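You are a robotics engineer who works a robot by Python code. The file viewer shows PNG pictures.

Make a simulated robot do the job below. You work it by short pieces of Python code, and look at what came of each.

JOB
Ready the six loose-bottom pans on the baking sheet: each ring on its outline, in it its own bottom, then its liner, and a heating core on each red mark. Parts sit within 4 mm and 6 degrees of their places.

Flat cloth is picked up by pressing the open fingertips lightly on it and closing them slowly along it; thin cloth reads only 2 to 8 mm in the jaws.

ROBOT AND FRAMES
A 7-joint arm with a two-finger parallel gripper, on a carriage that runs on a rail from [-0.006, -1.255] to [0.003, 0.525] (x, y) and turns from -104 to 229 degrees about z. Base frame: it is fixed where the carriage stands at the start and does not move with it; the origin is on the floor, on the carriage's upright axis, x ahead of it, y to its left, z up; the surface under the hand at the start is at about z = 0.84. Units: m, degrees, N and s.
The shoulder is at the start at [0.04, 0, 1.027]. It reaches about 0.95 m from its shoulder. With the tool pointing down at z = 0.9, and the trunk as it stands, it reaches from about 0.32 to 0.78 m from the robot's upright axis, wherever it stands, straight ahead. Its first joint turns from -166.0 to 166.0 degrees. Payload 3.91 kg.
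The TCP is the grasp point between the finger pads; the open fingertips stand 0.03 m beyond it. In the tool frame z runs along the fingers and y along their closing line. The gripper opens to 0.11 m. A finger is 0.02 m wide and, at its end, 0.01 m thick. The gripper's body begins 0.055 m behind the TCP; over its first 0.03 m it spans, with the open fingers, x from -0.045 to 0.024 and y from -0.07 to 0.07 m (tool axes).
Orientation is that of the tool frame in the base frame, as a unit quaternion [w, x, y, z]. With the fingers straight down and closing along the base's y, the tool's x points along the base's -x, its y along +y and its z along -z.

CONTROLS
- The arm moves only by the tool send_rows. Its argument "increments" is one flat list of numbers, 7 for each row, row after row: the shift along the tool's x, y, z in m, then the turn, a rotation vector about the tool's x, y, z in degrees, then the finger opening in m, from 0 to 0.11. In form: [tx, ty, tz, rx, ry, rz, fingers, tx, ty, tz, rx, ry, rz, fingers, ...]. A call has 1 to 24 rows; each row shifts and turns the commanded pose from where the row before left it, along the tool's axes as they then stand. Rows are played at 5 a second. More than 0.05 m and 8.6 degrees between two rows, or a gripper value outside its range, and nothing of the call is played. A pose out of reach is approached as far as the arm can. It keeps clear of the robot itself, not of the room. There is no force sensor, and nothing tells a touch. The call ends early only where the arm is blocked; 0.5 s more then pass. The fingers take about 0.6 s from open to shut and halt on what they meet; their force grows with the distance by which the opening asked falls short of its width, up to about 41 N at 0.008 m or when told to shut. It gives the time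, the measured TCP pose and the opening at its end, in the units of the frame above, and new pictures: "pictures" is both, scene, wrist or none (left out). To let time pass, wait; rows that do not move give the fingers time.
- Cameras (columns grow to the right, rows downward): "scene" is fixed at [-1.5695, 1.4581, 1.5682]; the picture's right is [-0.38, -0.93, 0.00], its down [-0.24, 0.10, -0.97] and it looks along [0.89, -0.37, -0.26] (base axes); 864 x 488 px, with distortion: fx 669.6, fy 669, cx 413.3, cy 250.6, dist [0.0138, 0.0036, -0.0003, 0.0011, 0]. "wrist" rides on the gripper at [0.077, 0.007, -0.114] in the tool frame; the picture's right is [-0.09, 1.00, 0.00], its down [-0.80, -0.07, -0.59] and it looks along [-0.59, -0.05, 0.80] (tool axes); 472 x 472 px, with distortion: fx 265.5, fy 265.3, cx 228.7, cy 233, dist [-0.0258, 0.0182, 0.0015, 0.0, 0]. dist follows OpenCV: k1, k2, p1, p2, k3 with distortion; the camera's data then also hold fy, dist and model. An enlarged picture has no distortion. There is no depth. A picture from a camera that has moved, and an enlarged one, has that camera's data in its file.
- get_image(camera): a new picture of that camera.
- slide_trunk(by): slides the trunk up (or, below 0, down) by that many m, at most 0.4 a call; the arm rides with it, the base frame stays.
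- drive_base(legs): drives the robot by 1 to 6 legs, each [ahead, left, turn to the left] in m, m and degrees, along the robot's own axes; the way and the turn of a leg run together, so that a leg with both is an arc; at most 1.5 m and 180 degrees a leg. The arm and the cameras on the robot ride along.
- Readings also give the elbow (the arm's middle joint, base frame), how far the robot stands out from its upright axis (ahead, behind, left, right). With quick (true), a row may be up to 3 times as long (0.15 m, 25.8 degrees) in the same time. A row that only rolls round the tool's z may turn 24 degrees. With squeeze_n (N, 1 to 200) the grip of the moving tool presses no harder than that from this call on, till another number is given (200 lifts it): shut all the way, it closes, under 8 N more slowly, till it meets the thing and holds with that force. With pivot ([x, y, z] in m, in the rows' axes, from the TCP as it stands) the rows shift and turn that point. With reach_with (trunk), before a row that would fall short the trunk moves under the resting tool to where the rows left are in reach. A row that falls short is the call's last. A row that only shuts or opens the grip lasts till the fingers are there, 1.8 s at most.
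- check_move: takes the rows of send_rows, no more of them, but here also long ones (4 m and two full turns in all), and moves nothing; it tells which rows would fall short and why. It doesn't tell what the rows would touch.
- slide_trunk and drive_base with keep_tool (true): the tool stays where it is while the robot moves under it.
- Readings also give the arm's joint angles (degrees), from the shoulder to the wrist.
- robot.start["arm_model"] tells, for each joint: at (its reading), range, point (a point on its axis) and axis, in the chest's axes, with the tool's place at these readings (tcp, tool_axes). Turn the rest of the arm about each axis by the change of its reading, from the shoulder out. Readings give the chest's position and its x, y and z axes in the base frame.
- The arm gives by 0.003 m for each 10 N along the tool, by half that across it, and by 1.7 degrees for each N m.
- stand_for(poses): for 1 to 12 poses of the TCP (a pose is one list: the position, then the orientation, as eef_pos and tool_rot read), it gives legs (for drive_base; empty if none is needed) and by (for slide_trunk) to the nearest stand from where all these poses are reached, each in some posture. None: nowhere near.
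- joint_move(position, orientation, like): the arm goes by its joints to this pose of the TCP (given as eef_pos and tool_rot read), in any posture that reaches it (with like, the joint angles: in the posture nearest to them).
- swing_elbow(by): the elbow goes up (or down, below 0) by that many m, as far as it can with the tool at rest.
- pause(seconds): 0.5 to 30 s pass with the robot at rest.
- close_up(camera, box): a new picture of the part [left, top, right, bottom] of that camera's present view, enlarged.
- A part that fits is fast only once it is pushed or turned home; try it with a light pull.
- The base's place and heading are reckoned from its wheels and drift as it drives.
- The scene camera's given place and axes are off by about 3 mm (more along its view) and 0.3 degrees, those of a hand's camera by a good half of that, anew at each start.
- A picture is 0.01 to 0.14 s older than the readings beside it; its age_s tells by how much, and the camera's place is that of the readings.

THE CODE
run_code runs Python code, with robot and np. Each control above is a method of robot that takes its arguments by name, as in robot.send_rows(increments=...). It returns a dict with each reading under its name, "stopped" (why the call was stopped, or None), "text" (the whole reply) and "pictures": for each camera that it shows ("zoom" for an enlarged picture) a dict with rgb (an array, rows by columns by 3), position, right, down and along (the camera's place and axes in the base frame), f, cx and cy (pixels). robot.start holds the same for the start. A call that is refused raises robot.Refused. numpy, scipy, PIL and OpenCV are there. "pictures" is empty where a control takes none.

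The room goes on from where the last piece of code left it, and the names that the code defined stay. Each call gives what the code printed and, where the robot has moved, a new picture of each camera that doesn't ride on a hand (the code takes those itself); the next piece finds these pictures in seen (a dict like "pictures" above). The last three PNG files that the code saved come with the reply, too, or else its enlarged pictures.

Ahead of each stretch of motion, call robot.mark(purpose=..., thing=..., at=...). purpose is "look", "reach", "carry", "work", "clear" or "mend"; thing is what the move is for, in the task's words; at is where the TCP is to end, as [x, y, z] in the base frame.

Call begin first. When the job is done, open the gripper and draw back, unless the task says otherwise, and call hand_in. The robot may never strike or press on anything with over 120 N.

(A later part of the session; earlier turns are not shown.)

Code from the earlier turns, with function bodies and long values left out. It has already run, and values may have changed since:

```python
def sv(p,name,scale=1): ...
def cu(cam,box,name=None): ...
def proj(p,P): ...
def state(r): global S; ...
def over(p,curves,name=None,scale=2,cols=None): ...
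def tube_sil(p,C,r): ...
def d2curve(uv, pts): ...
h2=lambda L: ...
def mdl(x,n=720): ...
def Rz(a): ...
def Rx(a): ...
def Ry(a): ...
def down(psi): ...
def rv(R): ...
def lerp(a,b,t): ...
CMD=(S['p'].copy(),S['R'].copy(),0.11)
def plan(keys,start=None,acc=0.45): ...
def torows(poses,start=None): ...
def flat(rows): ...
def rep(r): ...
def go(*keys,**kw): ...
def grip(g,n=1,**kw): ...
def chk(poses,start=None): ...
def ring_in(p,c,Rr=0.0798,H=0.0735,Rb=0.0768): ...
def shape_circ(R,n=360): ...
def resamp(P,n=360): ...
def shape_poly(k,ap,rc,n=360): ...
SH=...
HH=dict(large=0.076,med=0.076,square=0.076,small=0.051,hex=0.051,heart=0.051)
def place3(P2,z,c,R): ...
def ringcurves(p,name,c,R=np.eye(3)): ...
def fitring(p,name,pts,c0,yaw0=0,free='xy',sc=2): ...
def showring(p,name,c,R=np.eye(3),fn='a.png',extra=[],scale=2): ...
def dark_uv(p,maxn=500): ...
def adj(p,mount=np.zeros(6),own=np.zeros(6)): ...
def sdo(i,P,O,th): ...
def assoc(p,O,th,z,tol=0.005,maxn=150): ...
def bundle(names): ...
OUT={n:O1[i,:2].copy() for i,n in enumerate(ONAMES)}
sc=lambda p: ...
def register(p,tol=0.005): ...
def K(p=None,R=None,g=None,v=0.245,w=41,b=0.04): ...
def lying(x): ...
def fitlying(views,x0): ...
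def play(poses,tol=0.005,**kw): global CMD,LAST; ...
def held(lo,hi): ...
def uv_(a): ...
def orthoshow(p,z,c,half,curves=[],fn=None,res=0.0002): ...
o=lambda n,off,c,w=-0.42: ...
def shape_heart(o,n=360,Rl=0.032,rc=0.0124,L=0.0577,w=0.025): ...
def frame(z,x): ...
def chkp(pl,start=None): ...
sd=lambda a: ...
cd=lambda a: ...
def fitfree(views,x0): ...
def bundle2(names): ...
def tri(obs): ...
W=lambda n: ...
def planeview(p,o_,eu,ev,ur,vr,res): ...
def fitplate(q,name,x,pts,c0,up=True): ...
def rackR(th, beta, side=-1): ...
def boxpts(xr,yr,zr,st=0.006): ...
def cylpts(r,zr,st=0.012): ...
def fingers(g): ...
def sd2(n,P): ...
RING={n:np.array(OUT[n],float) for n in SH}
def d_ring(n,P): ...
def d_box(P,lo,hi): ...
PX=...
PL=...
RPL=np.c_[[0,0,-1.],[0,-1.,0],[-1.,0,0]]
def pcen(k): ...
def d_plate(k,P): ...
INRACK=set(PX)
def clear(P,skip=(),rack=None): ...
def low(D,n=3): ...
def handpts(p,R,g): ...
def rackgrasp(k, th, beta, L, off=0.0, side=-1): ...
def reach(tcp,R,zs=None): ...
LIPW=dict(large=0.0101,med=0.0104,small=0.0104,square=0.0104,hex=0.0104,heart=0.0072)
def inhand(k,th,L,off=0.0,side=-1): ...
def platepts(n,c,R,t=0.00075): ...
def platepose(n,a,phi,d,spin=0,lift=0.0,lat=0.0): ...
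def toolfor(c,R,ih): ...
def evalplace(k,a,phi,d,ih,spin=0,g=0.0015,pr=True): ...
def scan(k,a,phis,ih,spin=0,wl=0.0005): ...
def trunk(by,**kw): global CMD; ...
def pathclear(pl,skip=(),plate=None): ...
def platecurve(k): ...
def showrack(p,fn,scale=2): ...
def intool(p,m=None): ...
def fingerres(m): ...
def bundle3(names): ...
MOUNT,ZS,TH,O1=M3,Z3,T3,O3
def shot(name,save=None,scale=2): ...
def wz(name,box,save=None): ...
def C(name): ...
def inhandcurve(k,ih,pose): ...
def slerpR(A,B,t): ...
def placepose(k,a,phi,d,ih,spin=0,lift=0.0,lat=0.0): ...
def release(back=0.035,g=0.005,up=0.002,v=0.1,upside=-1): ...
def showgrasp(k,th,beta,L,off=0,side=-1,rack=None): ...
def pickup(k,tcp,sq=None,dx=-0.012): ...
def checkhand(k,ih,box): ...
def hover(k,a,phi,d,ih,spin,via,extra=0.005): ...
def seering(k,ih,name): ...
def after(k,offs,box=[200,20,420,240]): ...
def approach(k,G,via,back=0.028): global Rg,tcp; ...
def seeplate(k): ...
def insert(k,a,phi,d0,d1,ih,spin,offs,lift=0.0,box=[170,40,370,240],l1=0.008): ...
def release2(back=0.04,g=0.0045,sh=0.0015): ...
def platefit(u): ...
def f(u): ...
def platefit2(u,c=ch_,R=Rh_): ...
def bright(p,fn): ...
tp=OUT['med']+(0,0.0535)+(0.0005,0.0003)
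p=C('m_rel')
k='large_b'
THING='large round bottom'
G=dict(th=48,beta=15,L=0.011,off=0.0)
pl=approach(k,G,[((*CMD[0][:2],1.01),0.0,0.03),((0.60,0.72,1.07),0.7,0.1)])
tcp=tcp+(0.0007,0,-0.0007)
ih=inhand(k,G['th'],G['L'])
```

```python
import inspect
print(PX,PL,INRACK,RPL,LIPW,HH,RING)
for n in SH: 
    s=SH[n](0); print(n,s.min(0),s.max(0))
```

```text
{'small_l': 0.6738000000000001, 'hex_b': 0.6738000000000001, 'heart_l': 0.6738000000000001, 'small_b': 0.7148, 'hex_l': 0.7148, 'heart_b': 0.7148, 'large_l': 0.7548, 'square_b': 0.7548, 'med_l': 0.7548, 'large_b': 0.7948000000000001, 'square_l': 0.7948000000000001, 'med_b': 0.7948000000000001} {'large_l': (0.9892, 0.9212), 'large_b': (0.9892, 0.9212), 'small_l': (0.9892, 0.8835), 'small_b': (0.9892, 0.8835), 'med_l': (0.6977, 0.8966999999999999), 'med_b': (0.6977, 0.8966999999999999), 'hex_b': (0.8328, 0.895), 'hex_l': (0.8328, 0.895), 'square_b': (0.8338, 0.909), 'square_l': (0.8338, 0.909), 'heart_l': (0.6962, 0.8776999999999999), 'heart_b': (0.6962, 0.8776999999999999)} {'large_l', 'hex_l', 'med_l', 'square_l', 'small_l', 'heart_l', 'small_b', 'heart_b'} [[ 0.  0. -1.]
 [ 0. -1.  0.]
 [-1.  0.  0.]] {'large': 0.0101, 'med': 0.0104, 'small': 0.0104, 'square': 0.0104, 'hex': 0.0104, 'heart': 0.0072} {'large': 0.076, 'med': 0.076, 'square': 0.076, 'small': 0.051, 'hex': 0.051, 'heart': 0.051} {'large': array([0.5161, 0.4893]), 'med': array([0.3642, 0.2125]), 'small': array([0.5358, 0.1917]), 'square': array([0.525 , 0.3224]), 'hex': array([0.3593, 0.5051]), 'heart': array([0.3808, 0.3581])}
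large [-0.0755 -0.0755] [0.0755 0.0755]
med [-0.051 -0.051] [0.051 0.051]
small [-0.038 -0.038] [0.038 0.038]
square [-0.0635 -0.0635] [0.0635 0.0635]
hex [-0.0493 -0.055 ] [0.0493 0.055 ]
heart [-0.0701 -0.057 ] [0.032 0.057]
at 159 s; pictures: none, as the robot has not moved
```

```python
ih0=inhand(k,48,0.011); ih=(ih0[0]+(-0.0018,0,0),ih0[1])
for phi in (28,30,31,32,33,35):
    for d in (0.002,0.0055,0.0065):
        evalplace(k,-90,phi,d,ih,48,g=0.0015)
def pitched(p,R,pitch,g,L):
    piv=np.array([0,g/2,0.03-L]); best=None
    for s in (1,-1):
        R2=R@Rx(s*pitch)
        if best is None or R2[2,2]<best[2,2]: best=R2
    return p+R@piv-best@piv,best
for phi in (30,31,33):
    p,R=placepose(k,-90,phi,0.0062,ih,48); print(phi,p.round(4),R.round(2).tolist(),low(clear(handpts(p,R,0.006))))
    for pit in (10,17,22):
        p2,R2=pitched(p,R,pit,0.006,0.011); print('   ',pit,low(clear(handpts(p2,R2,0.006))),reach(p2,R2,1.127))
```

```text
large_b a -90 phi 28 d 2.0: wall 1.1 onlip 1.6 | ring_large -2.5 core1 13.9 table 36.6 | wrist [0.516 0.75  1.019] 0.537
large_b a -90 phi 28 d 5.5: wall 0.3 onlip 5.1 | ring_large -2.1 core1 15.2 table 36.6 | wrist [0.516 0.747 1.019] 0.536
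large_b a -90 phi 28 d 6.5: wall -0.1 onlip 6.1 | ring_large -2.2 core1 15.6 table 36.6 | wrist [0.516 0.746 1.019] 0.535
large_b a -90 phi 30 d 2.0: wall 1.1 onlip 0.3 | ring_large -2.1 core1 24.2 table 41.0 | wrist [0.516 0.745 1.03 ] 0.533
large_b a -90 phi 30 d 5.5: wall 0.4 onlip 3.8 | ring_large -2.0 core1 25.5 table 41.0 | wrist [0.516 0.742 1.03 ] 0.531
large_b a -90 phi 30 d 6.5: wall 0.1 onlip 4.8 | ring_large -1.8 core1 25.9 table 41.0 | wrist [0.516 0.741 1.03 ] 0.531
large_b a -90 phi 31 d 2.0: wall 1.2 onlip -0.4 | ring_large -1.1 core1 28.9 table 43.1 | wrist [0.516 0.743 1.036] 0.531
large_b a -90 phi 31 d 5.5: wall 0.5 onlip 3.1 | ring_large -0.6 core1 30.8 table 43.1 | wrist [0.516 0.739 1.036] 0.529
large_b a -90 phi 31 d 6.5: wall 0.2 onlip 4.1 | ring_large -1.2 core1 31.2 table 43.1 | wrist [0.516 0.738 1.036] 0.529
large_b a -90 phi 32 d 2.0: wall 1.2 onlip -1.0 | ring_large 0.7 core1 33.8 table 45.2 | wrist [0.516 0.74  1.041] 0.529
large_b a -90 phi 32 d 5.5: wall 0.6 onlip 2.5 | ring_large 1.4 core1 35.8 table 45.2 | wrist [0.516 0.736 1.041] 0.527
large_b a -90 phi 32 d 6.5: wall 0.3 onlip 3.5 | ring_large 1.3 core1 36.5 table 45.2 | wrist [0.516 0.735 1.041] 0.527
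large_b a -90 phi 33 d 2.0: wall 1.2 onlip -1.7 | ring_large 3.1 core1 38.7 table 47.4 | wrist [0.516 0.737 1.047] 0.527
large_b a -90 phi 33 d 5.5: wall 0.6 onlip 1.8 | ring_large 3.9 core1 40.7 table 47.4 | wrist [0.516 0.734 1.047] 0.525
large_b a -90 phi 33 d 6.5: wall 0.3 onlip 2.8 | ring_large 3.9 core1 41.3 table 47.4 | wrist [0.516 0.733 1.047] 0.525
large_b a -90 phi 35 d 2.0: wall 1.3 onlip -3.2 | ring_large 7.6 core1 44.8 table 51.5 | wrist [0.516 0.731 1.058] 0.523
large_b a -90 phi 35 d 5.5: wall 0.6 onlip 0.3 | ring_large 9.0 core1 48.0 table 51.5 | wrist [0.516 0.728 1.058] 0.521
large_b a -90 phi 35 d 6.5: wall 0.4 onlip 1.3 | ring_large 9.0 core1 48.9 table 51.5 | wrist [0.516 0.727 1.058] 0.521
30 [0.5148 0.5634 0.9277] [[-1.0, 0.0, -0.01], [0.01, 0.5, -0.87], [0.0, -0.87, -0.5]] ring_large -2.1 core1 25.7 table 39.0
    10 ring_large -1.4 table 38.5 core1 49.7 (np.float64(0.5170981424987898), np.float64(1.0618850420647574))
    17 ring_large -0.0 table 38.4 core1 64.4 (np.float64(0.5079470146946017), np.float64(1.0814717084084973))
    22 ring_large 1.1 table 38.5 core1 76.3 (np.float64(0.5018598028986523), np.float64(1.0939638773994984))
31 [0.5148 0.5626 0.9302] [[-1.0, 0.0, -0.01], [0.01, 0.52, -0.86], [0.0, -0.86, -0.52]] ring_large -1.4 core1 31.0 table 41.2
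    10 ring_large 0.6 table 40.7 core1 53.2 (np.float64(0.5152549104718686), np.float64(1.0670663936037987))
    17 ring_large 2.1 table 40.6 core1 68.6 (np.float64(0.5063002276481836), np.float64(1.0863168750952696))
    22 ring_large 2.9 table 40.7 core1 80.6 (np.float64(0.5003655629922469), np.float64(1.0985448416893064))
33 [0.5148 0.5609 0.9351] [[-1.0, 0.0, -0.01], [0.01, 0.54, -0.84], [0.0, -0.84, -0.54]] ring_large 2.1 core1 41.1 table 45.5
    10 ring_large 5.0 table 45.1 core1 60.9 (np.float64(0.5117076606621515), np.float64(1.0772233756803316))
    17 ring_large 6.1 table 45.1 core1 77.2 (np.float64(0.5031536954070618), np.float64(1.0957840000091852))
    22 ring_large 6.8 table 45.2 core1 88.7 (np.float64(0.49752868740310546), np.float64(1.1074724691512616))
at 159 s; pictures: none, as the robot has not moved
```

```python
hp,hR=placepose(k,-90,32.5,0.002,ih,48,lift=0.081)
for t in np.linspace(0,1,6): 
    R=slerpR(CMD[1],hR,t); print(round(t,1),R[:,2].round(2),R[:,1].round(2))
for via in ([((0.775,0.885,1.125),0.02,0.03),((0.70,0.80,1.17),0.25,0.06),((0.56,0.62,1.12),0.8,0.06)],
            [((0.778,0.89,1.135),0.0,0.03),((0.68,0.79,1.18),0.25,0.06),((0.55,0.62,1.12),0.8,0.06)],):
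    pl,hp=hover(k,-90,32.5,0.002,ih,48,via); chkp(pl)
    for q in pl[:12]:
        P=np.r_[handpts(*q),platepts('large',q[0]+q[1]@ih[0],q[1]@ih[1])]; print(q[0].round(3),low(clear(P)),'%.3f'%reach(q[0],q[1],1.127)[0])
```

```text
0.0 [ 0.26  0.72 -0.65] [ 0.97 -0.19  0.17]
0.2 [-0.03  0.52 -0.86] [0.97 0.2  0.09]
0.4 [-0.23  0.18 -0.96] [ 0.84  0.53 -0.1 ]
0.6 [-0.29 -0.22 -0.93] [ 0.59  0.72 -0.36]
0.8 [-0.21 -0.59 -0.78] [ 0.29  0.72 -0.63]
1.0 [-0.01 -0.84 -0.54] [ 0.    0.54 -0.84]
[0.5148 0.5655 1.0149] ring_large 13.9 square_l 18.0 large_l 22.1 wall 26.9 ring_square 32.4 max reach 0.737
21 rows: every row is in reach
[0.78  0.915 1.06 ] square_l 18.0 wall 26.9 large_l 42.4 0.732
[0.778 0.901 1.09 ] square_l 20.5 wall 31.0 large_l 47.0 0.732
[0.768 0.878 1.126] square_l 30.3 wall 36.8 large_l 43.1 0.733
[0.749 0.856 1.14 ] large_l 22.1 square_l 36.2 wall 49.0 0.734
[0.73  0.834 1.152] large_l 40.9 square_l 58.8 wall 62.2 0.735
[0.712 0.813 1.16 ] hex_l 62.3 wall 71.8 large_l 76.4 0.736
[0.695 0.793 1.164] hex_l 66.7 wall 79.6 square_l 103.4 0.736
[0.679 0.773 1.162] hex_l 77.3 wall 83.2 heart_l 90.6 0.734
[0.664 0.754 1.157] heart_l 69.6 heart_b 85.8 wall 86.2 0.730
[0.649 0.734 1.152] heart_l 61.7 heart_b 88.6 core1 91.5 0.723
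[0.634 0.715 1.146] core1 69.0 heart_l 72.0 wall 101.3 0.714
[0.619 0.696 1.141] core1 67.6 heart_l 94.5 card 97.8 0.701
[0.5148 0.5655 1.0149] ring_large 13.9 square_l 19.7 wall 25.4 ring_square 32.4 large_l 32.5 max reach 0.732
22 rows: every row is in reach
[0.781 0.916 1.06 ] square_l 19.7 wall 25.4 large_l 42.6 0.732
[0.78  0.906 1.09 ] square_l 25.6 wall 26.5 large_l 48.3 0.731
[0.774 0.888 1.13 ] wall 35.1 square_l 41.8 large_l 52.0 0.730
[0.752 0.863 1.147] large_l 32.5 square_l 43.7 wall 50.0 0.728
[0.73  0.841 1.157] large_l 40.1 square_l 60.2 wall 66.1 0.725
[0.708 0.818 1.167] hex_l 72.1 large_l 74.2 wall 82.4 0.723
[0.688 0.797 1.172] hex_l 77.3 wall 92.2 square_l 111.3 0.721
[0.671 0.777 1.173] hex_l 86.9 wall 100.7 heart_l 106.3 0.720
[0.656 0.759 1.169] heart_l 87.3 wall 102.0 heart_b 102.7 0.717
[0.642 0.741 1.163] heart_l 75.8 heart_b 100.5 core1 101.7 0.713
[0.629 0.723 1.156] core1 75.5 heart_l 77.9 heart_b 108.1 0.707
[0.615 0.706 1.15 ] core1 63.9 heart_l 92.1 card 114.7 0.697
at 159 s; pictures: scene
```

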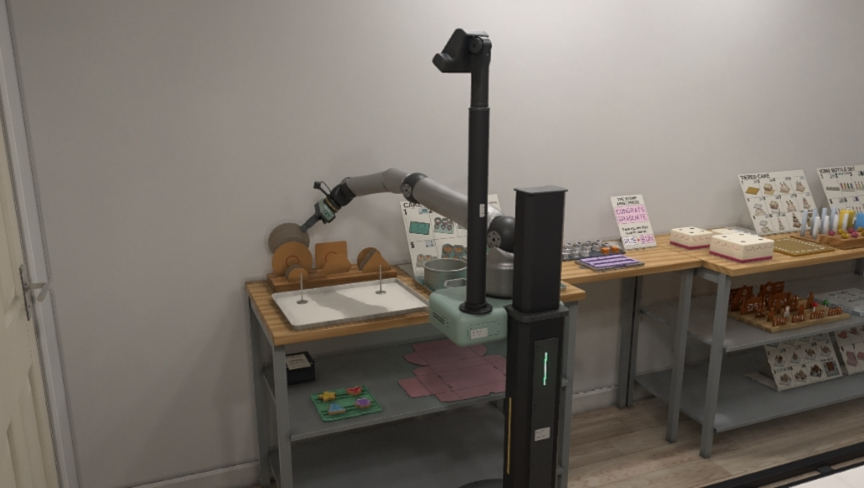

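```python
robot.mark(purpose='carry',thing=THING,at=list(placepose(k,-90,32.5,0.0065,ih,48)[0]))
play(pl,squeeze_n=200); held(0.0002,0.004); seering(k,ih,'h_'+k)
wz('h_z'+k,[168,40,328,200]); over(C('h_z'+k),[inhandcurve(k,ih,CMD)[::3]],'c.png',1.6)
```

```text
t 163.6 pos [0.5135 0.5652 1.0146] err mm [-1.3 -0.3 -0.3] deg [ 0.27  0.03 -0.01] open 0.0007 j [-42.4  42.6 -23.9 103.1 -39.1  68.2  46.8] chest z 1.1245
at 164 s; pictures: scene, a.png, b.png, c.png
```

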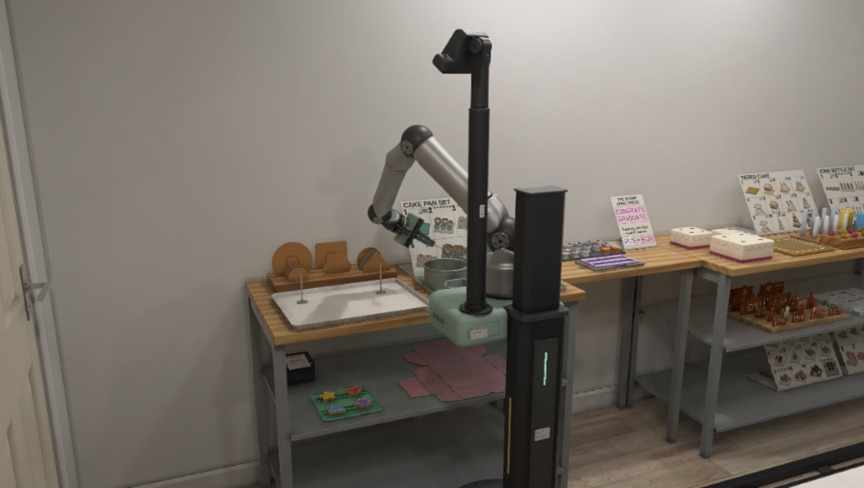

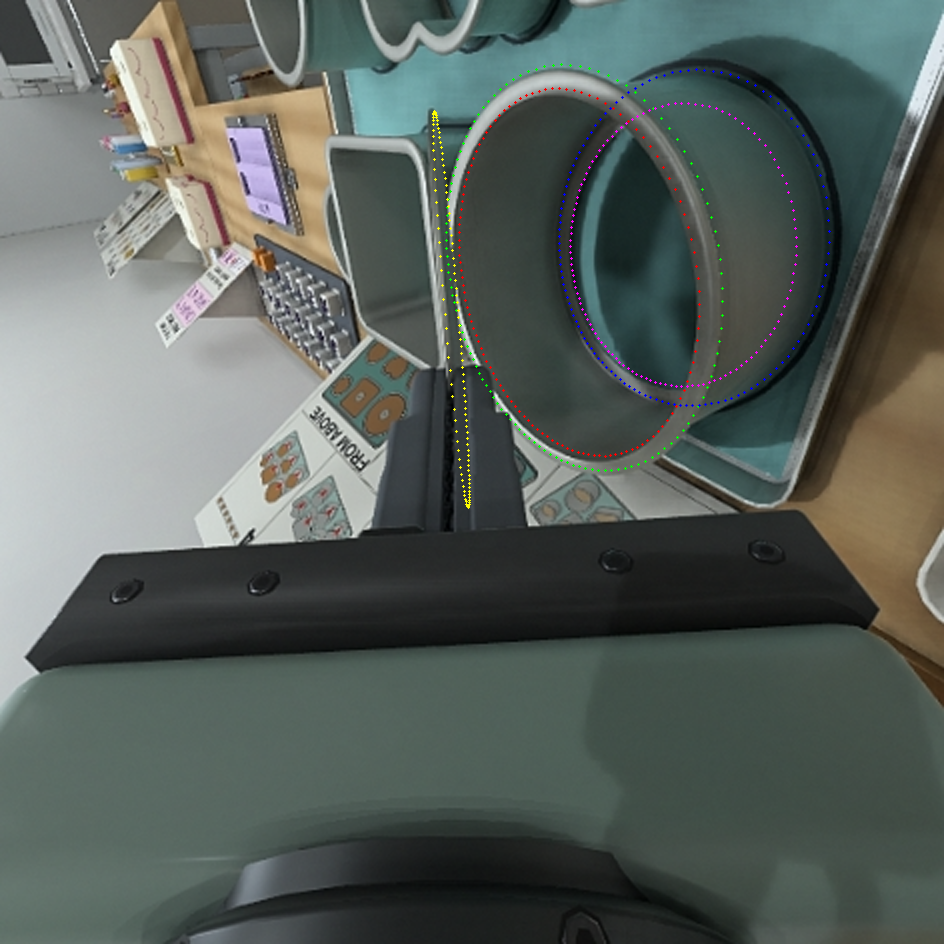

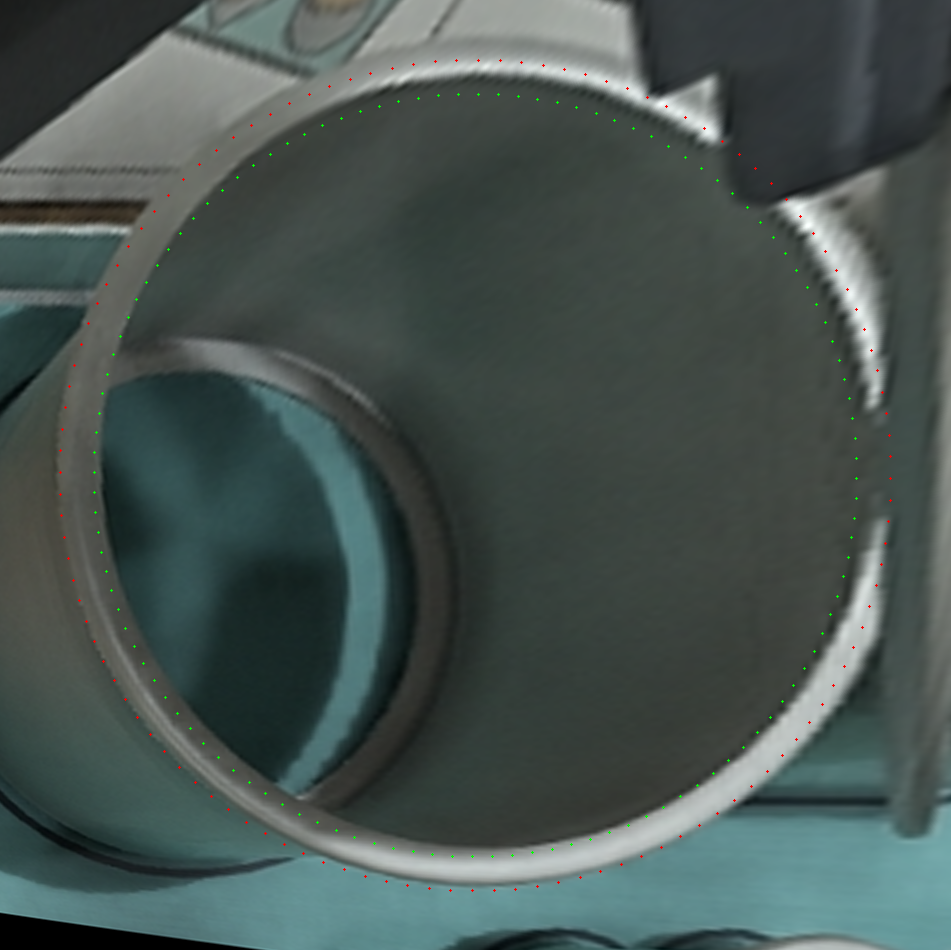

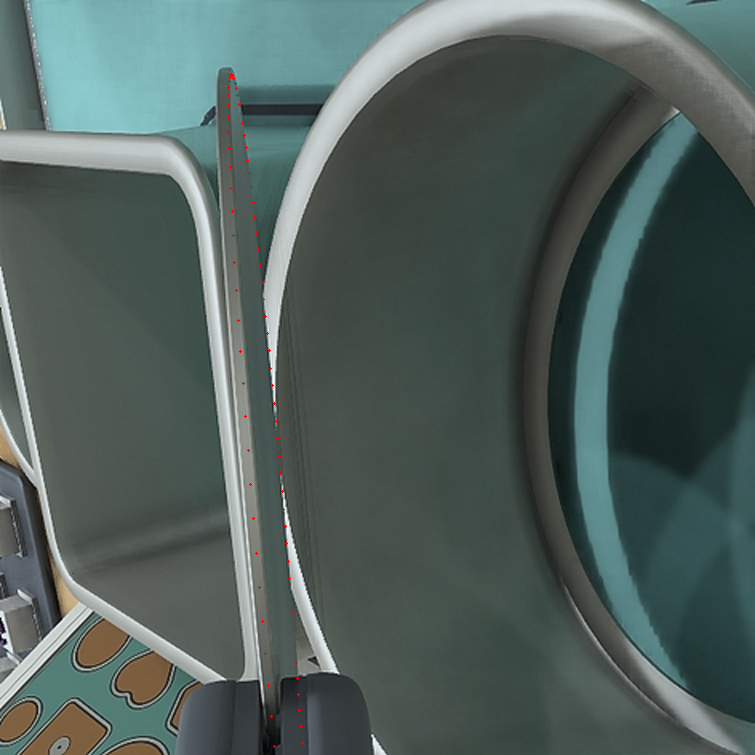

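```python
ih=(ih0[0]+(-0.001,0,0),ih0[1]); offs=np.array([0.0016,0.0,0])
insert(k,-90,32.5,0.002,0.007,ih,48,offs)
```

```text
8 rows: every row is in reach
t 165.4 pos [0.5173 0.5606 0.9352] err mm [0.1 0.1 1.3] deg [ 0.27  0.03 -0.01] open 0.0007 j [-40.9  52.2 -22.7 101.7 -38.4  62.   51.8] chest z 1.1245
at 165 s; pictures: scene, a.png, b.png
```

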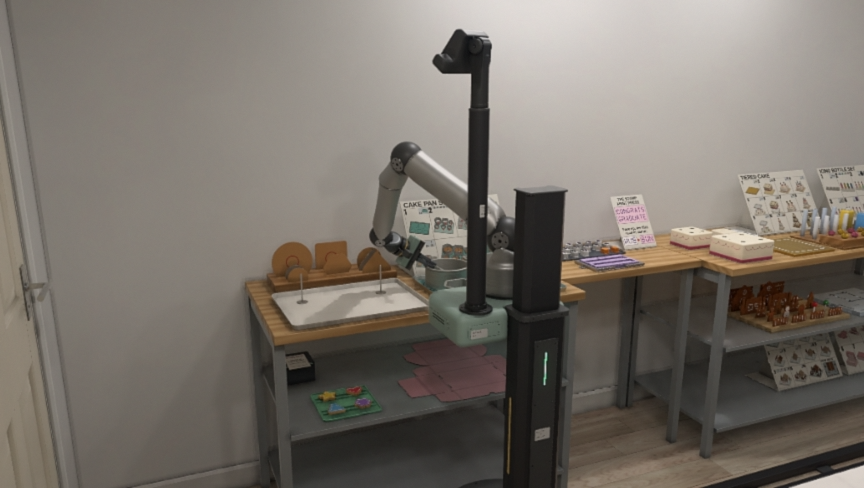

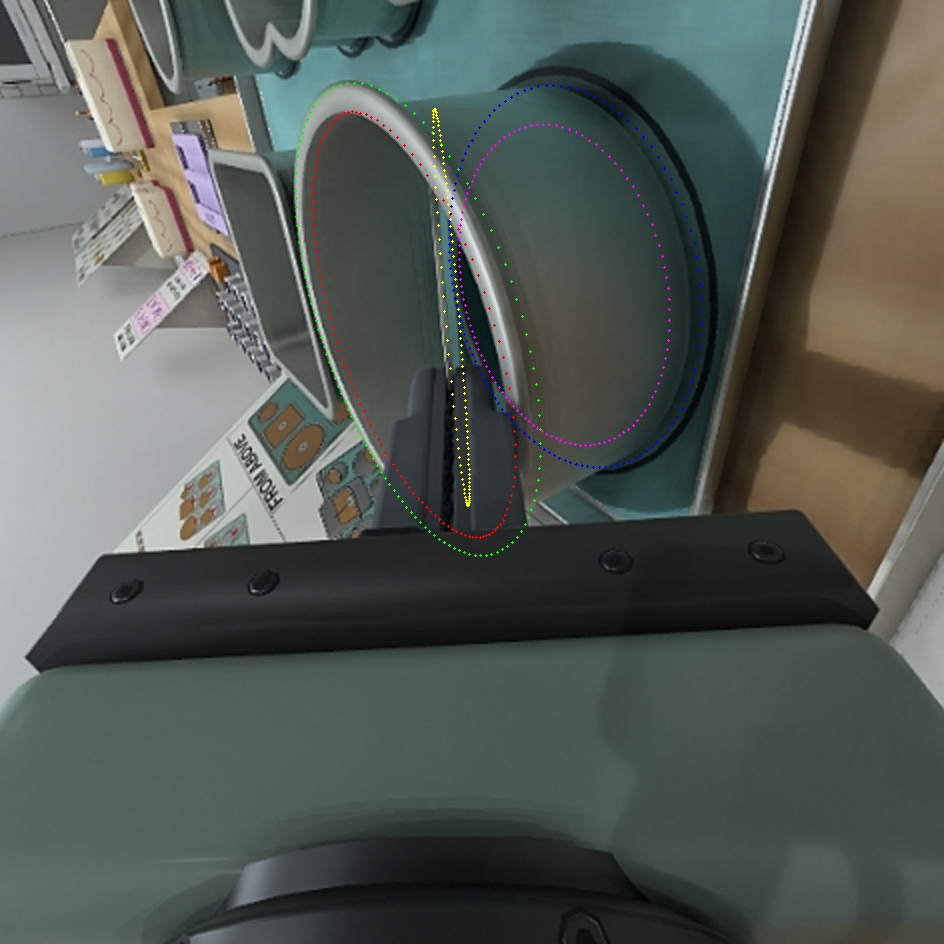

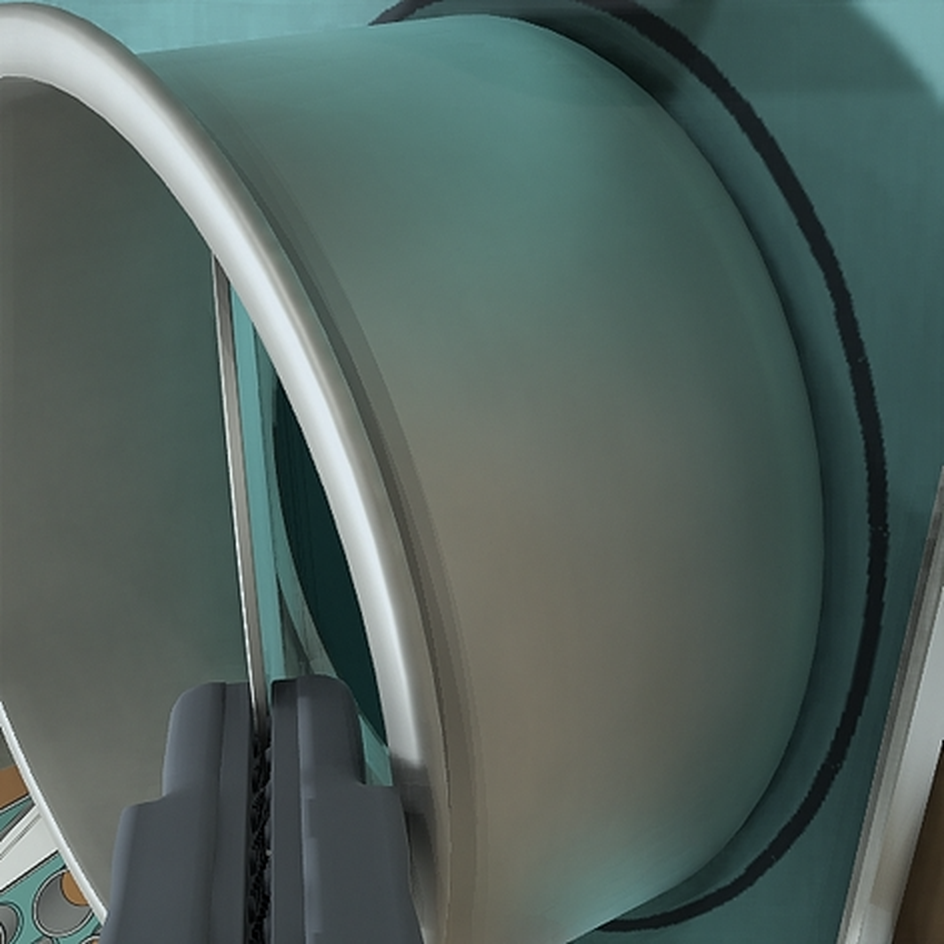

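```python
orthoshow(C('h_'+k),ZS,RING['large'],0.095,[o('large',0.0012,RING['large']+offs[:2]),o('large',0.009,RING['large']+offs[:2])],'a.png')
shot('p2_'+k)
orthoshow(C('p2_'+k),ZS,RING['large'],0.095,[o('large',0.0012,RING['large']+offs[:2]),o('large',0.009,RING['large']+offs[:2])],'b.png')
print(S)
cu('scene',[395,235,495,315],'c.png')
```

```text
{'p': array([0.5173, 0.5606, 0.9352]), 'q': array([-0.002,  0.003,  0.878, -0.479]), 'open': 0.0007, 'j': array([-40.9,  52.2, -22.7, 101.7, -38.4,  62. ,  51.8]), 'chest': array([0.003 , 0.5235, 1.1245]), 'base': [0.0003, 0.5227, 0.2], 't': 165.4, 'elbow': [0.2941, 0.7221, 1.329], 'axes': array([[ 1.    ,  0.0015, -0.0001],
       [-0.0015,  1.    , -0.0001],
       [ 0.0001,  0.0001,  1.    ]]), 'R': array([[-1.    ,  0.0034, -0.0064],
       [ 0.0072,  0.5413, -0.8408],
       [ 0.0006, -0.8409, -0.5413]])}
at 165 s; pictures: a.png, b.png, c.png
```

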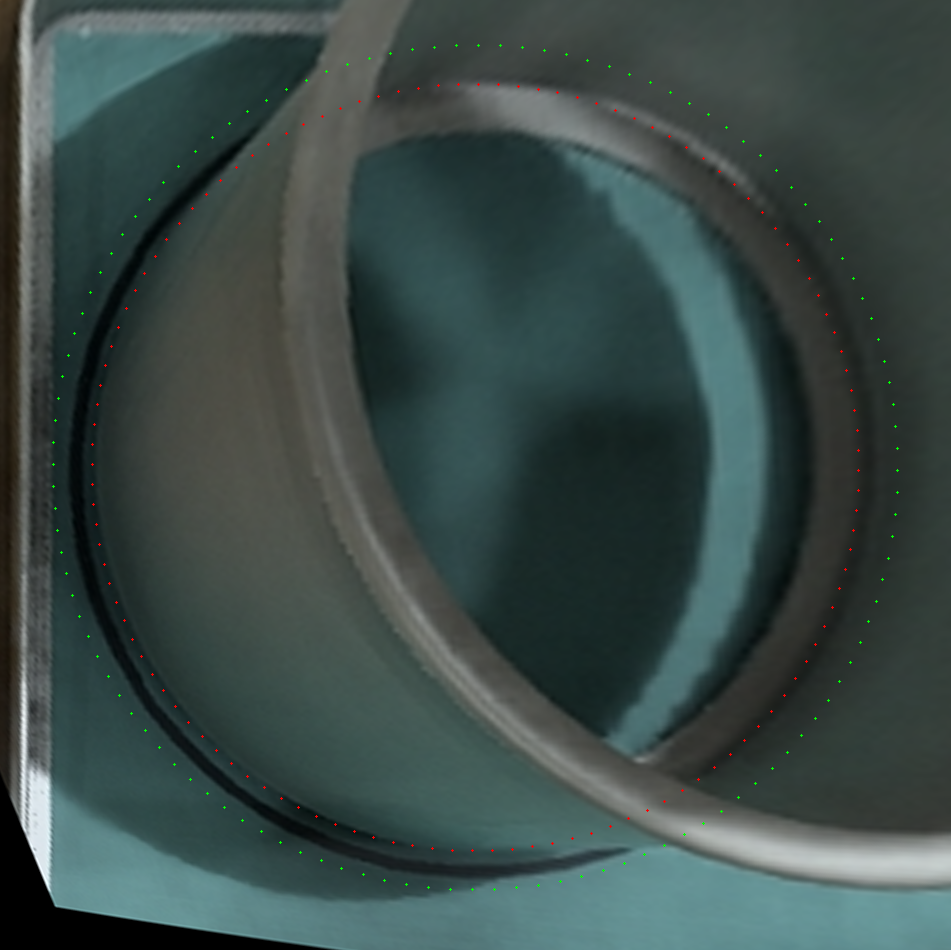

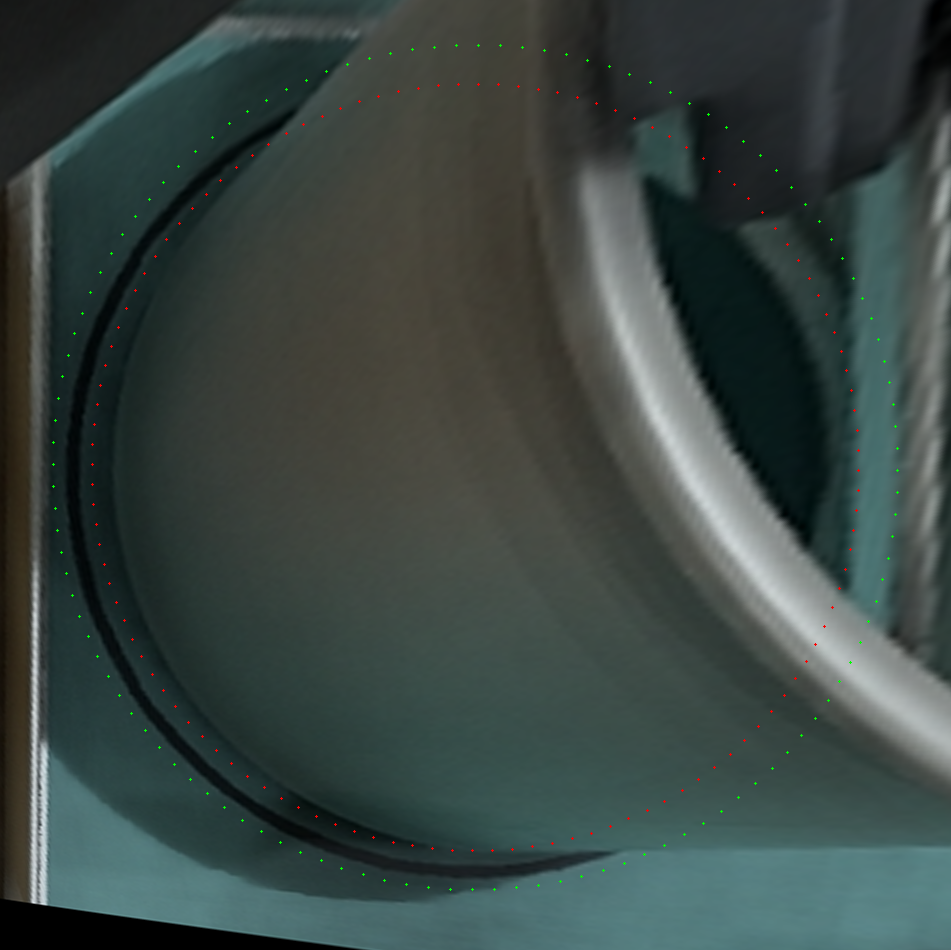

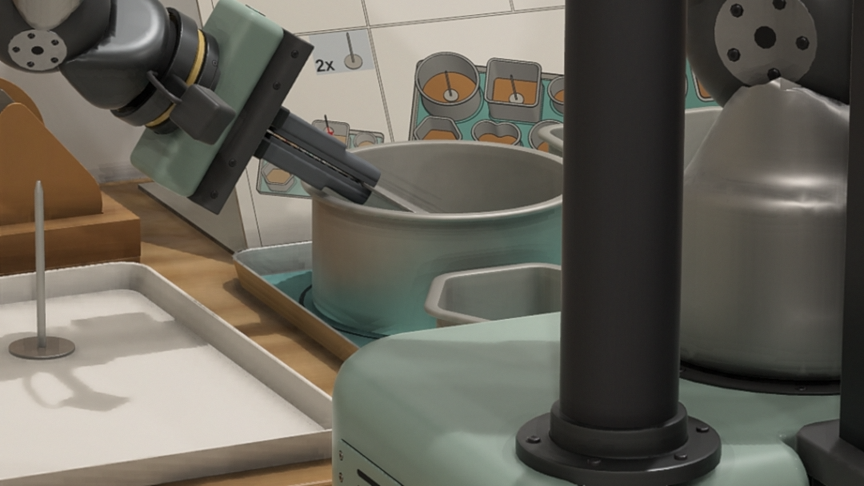

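```python
c,Rp=platepose('large',-90,32.5,0.007,48); P=platepts('large',c+offs,Rp); lo=P[P[:,2].argmin()]; print(lo, proj(C('p2_'+k),lo[None]))
wz('z1',[195,100,275,180]); p=C('z1'); print(p['rgb'].shape)
sv(bright(p) if False else p,'a.png',2)
cen=RING['large']+offs[:2]+(0.001,-0.0038)
cv=[place3(SH['large'](-0.0101),0.0,np.r_[cen,ZS],np.eye(3)),place3(SH['large'](-0.0101),0.002,np.r_[cen,ZS],np.eye(3)),place3(SH['large'](0),0.002,np.r_[cen,ZS],np.eye(3)),place3(SH['large'](-0.0015),-0.0009,c+offs,Rp),place3(SH['large'](-0.0015),0.0009,c+offs,Rp)]
over(p,cv,'b.png',2)
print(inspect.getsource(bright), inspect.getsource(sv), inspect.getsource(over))
cu('scene',[425,250,455,280],'c.png')
```

```text
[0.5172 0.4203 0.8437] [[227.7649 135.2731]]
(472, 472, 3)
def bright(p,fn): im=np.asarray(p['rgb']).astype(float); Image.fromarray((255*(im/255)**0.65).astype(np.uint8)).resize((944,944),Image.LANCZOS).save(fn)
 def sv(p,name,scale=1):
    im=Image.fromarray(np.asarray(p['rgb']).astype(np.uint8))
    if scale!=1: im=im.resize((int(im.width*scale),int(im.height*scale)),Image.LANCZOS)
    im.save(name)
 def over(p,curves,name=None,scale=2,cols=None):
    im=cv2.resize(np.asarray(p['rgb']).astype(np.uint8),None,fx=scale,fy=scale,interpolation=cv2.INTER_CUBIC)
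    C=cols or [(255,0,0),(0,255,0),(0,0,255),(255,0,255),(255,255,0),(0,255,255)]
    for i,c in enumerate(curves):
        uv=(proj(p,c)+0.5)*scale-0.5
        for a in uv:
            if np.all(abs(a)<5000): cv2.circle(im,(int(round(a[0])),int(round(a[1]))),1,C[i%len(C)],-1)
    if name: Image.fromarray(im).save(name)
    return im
at 165 s; pictures: a.png, b.png, c.png
```

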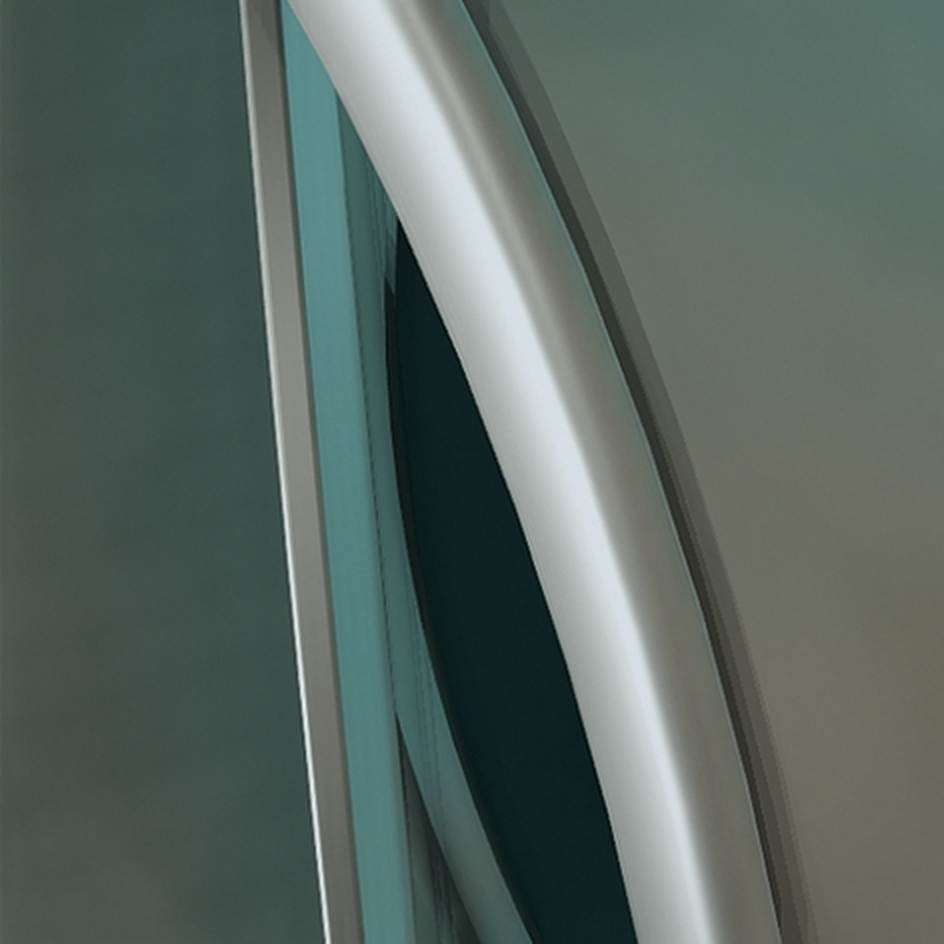

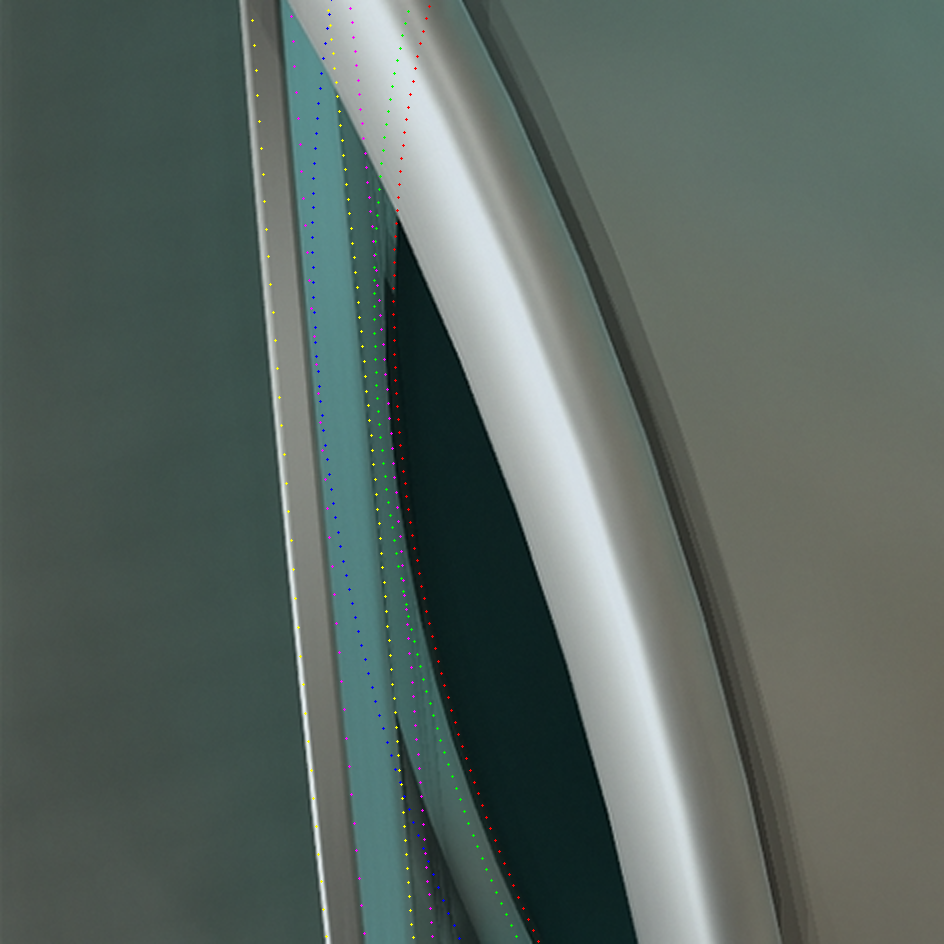

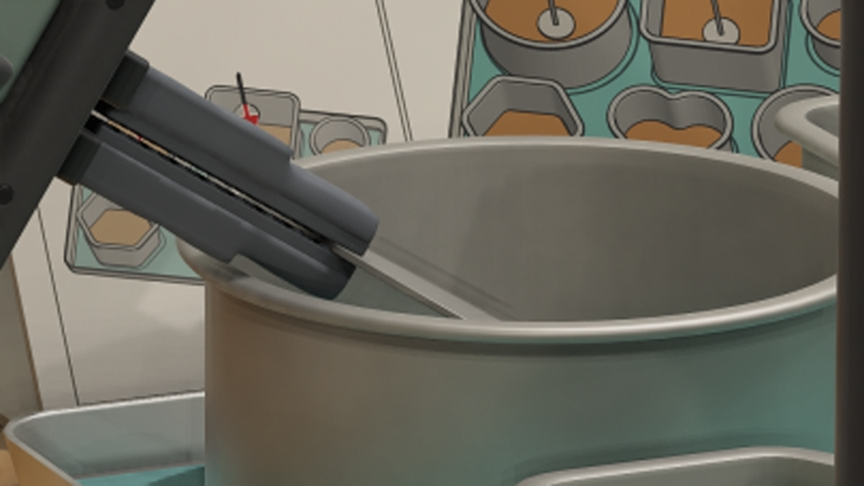

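```python
P_IN=CMD
tgt=CMD[0]+(-0.001,0.012,0.0055)
robot.mark(purpose='mend',thing='large round ring',at=list(tgt))
go(K(tgt,v=0.03))
shot('p3_'+k)
orthoshow(C('p3_'+k),ZS,RING['large'],0.095,[o('large',0.0012,RING['large']+offs[:2])],'b.png')
wz('z2',[195,100,275,180]); sv(C('z2'),'a.png',2)
cu('scene',[425,250,455,280],'c.png')
```

```text
t 166.3 pos [0.5152 0.5716 0.9391] err mm [-1.  -0.9 -0.3] deg [ 0.27  0.03 -0.01] open 0.0007 j [-41.7  51.7 -22.2 101.  -37.8  63.4  51.7] chest z 1.1245
at 166 s; pictures: scene, b.png, a.png, c.png
```

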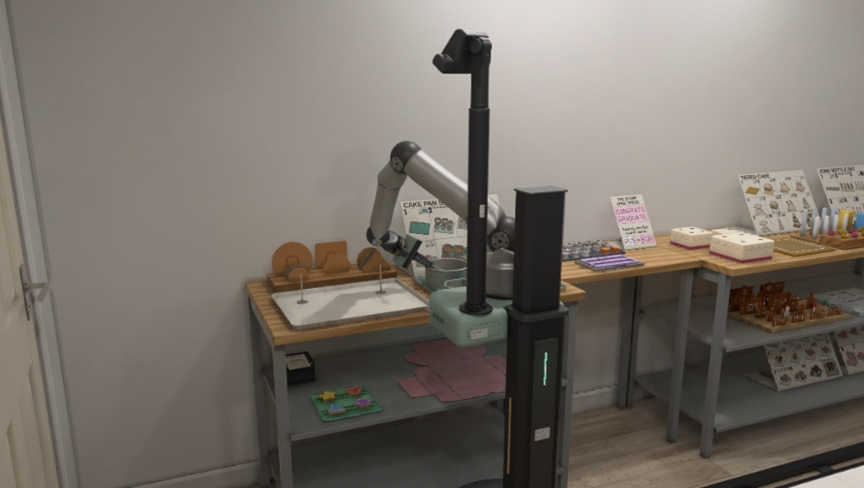

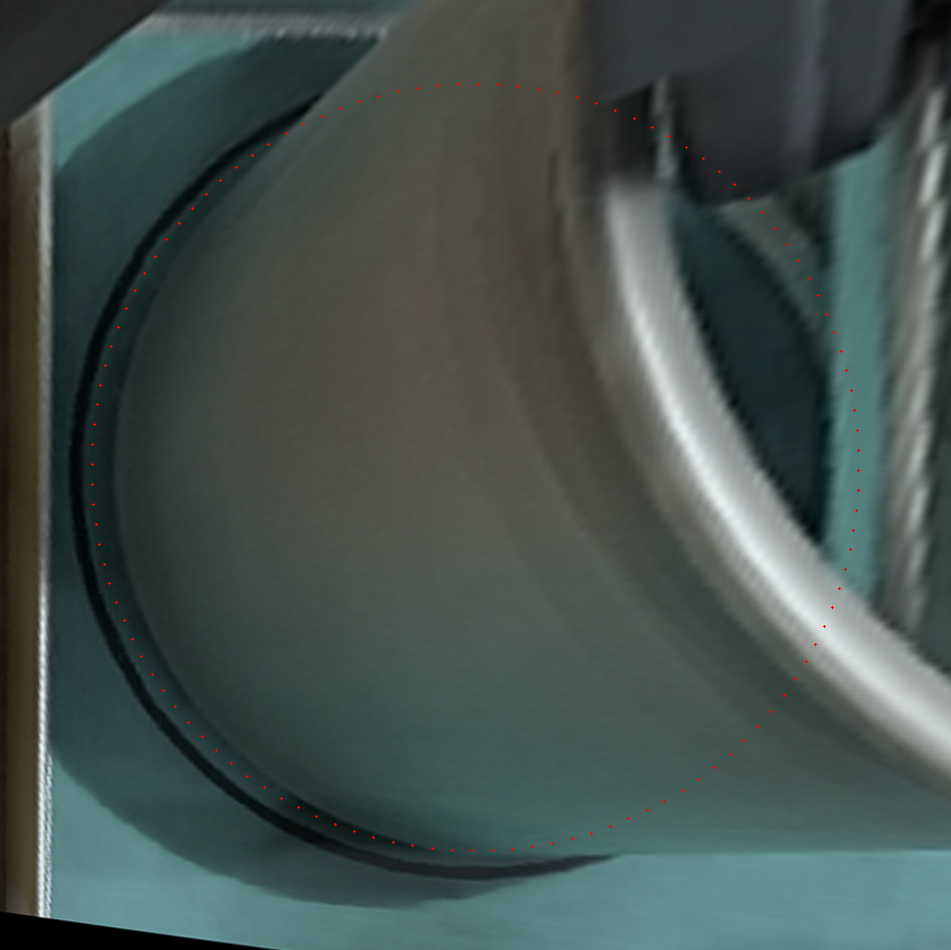

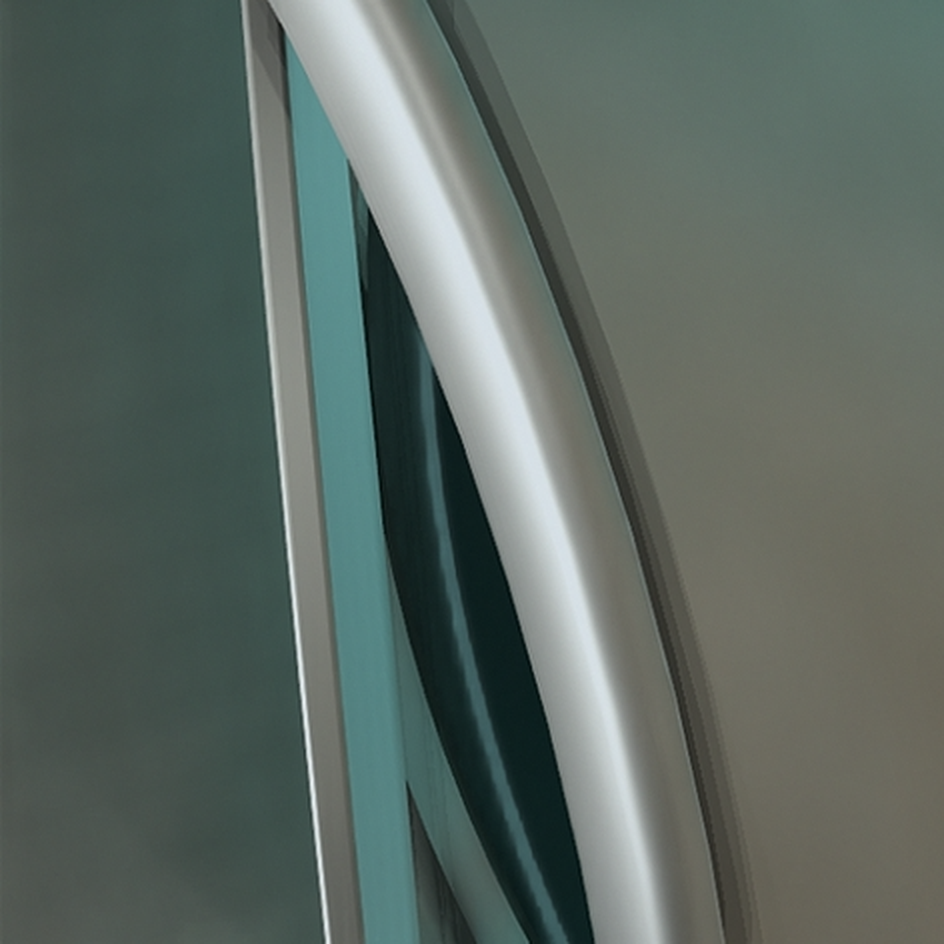

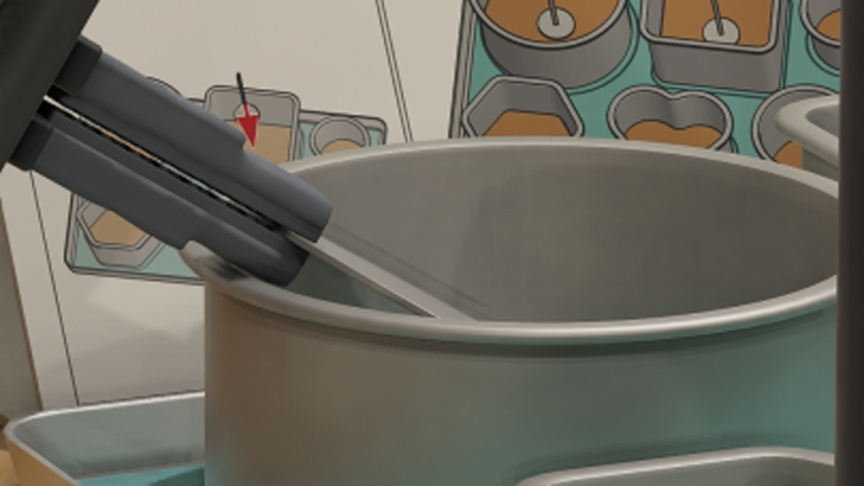

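```python
tgt=CMD[0]+(-0.0003,0.007,0.004)
robot.mark(purpose='mend',thing='large round ring',at=list(tgt))
go(K(tgt,v=0.025))
shot('p4_'+k)
orthoshow(C('p4_'+k),ZS,RING['large'],0.095,[o('large',0.0012,RING['large']+offs[:2])],'b.png')
wz('z3',[195,100,275,180]); sv(C('z3'),'a.png',2)
cu('scene',[425,250,455,280],'c.png')
```

```text
t 167.0 pos [0.515  0.5803 0.9445] err mm [-0.9  0.8  1.1] deg [ 0.27  0.03 -0.01] open 0.0007 j [-42.1  51.4 -22.  100.5 -37.3  64.4  51.4] chest z 1.1245
at 167 s; pictures: scene, b.png, a.png, c.png
```

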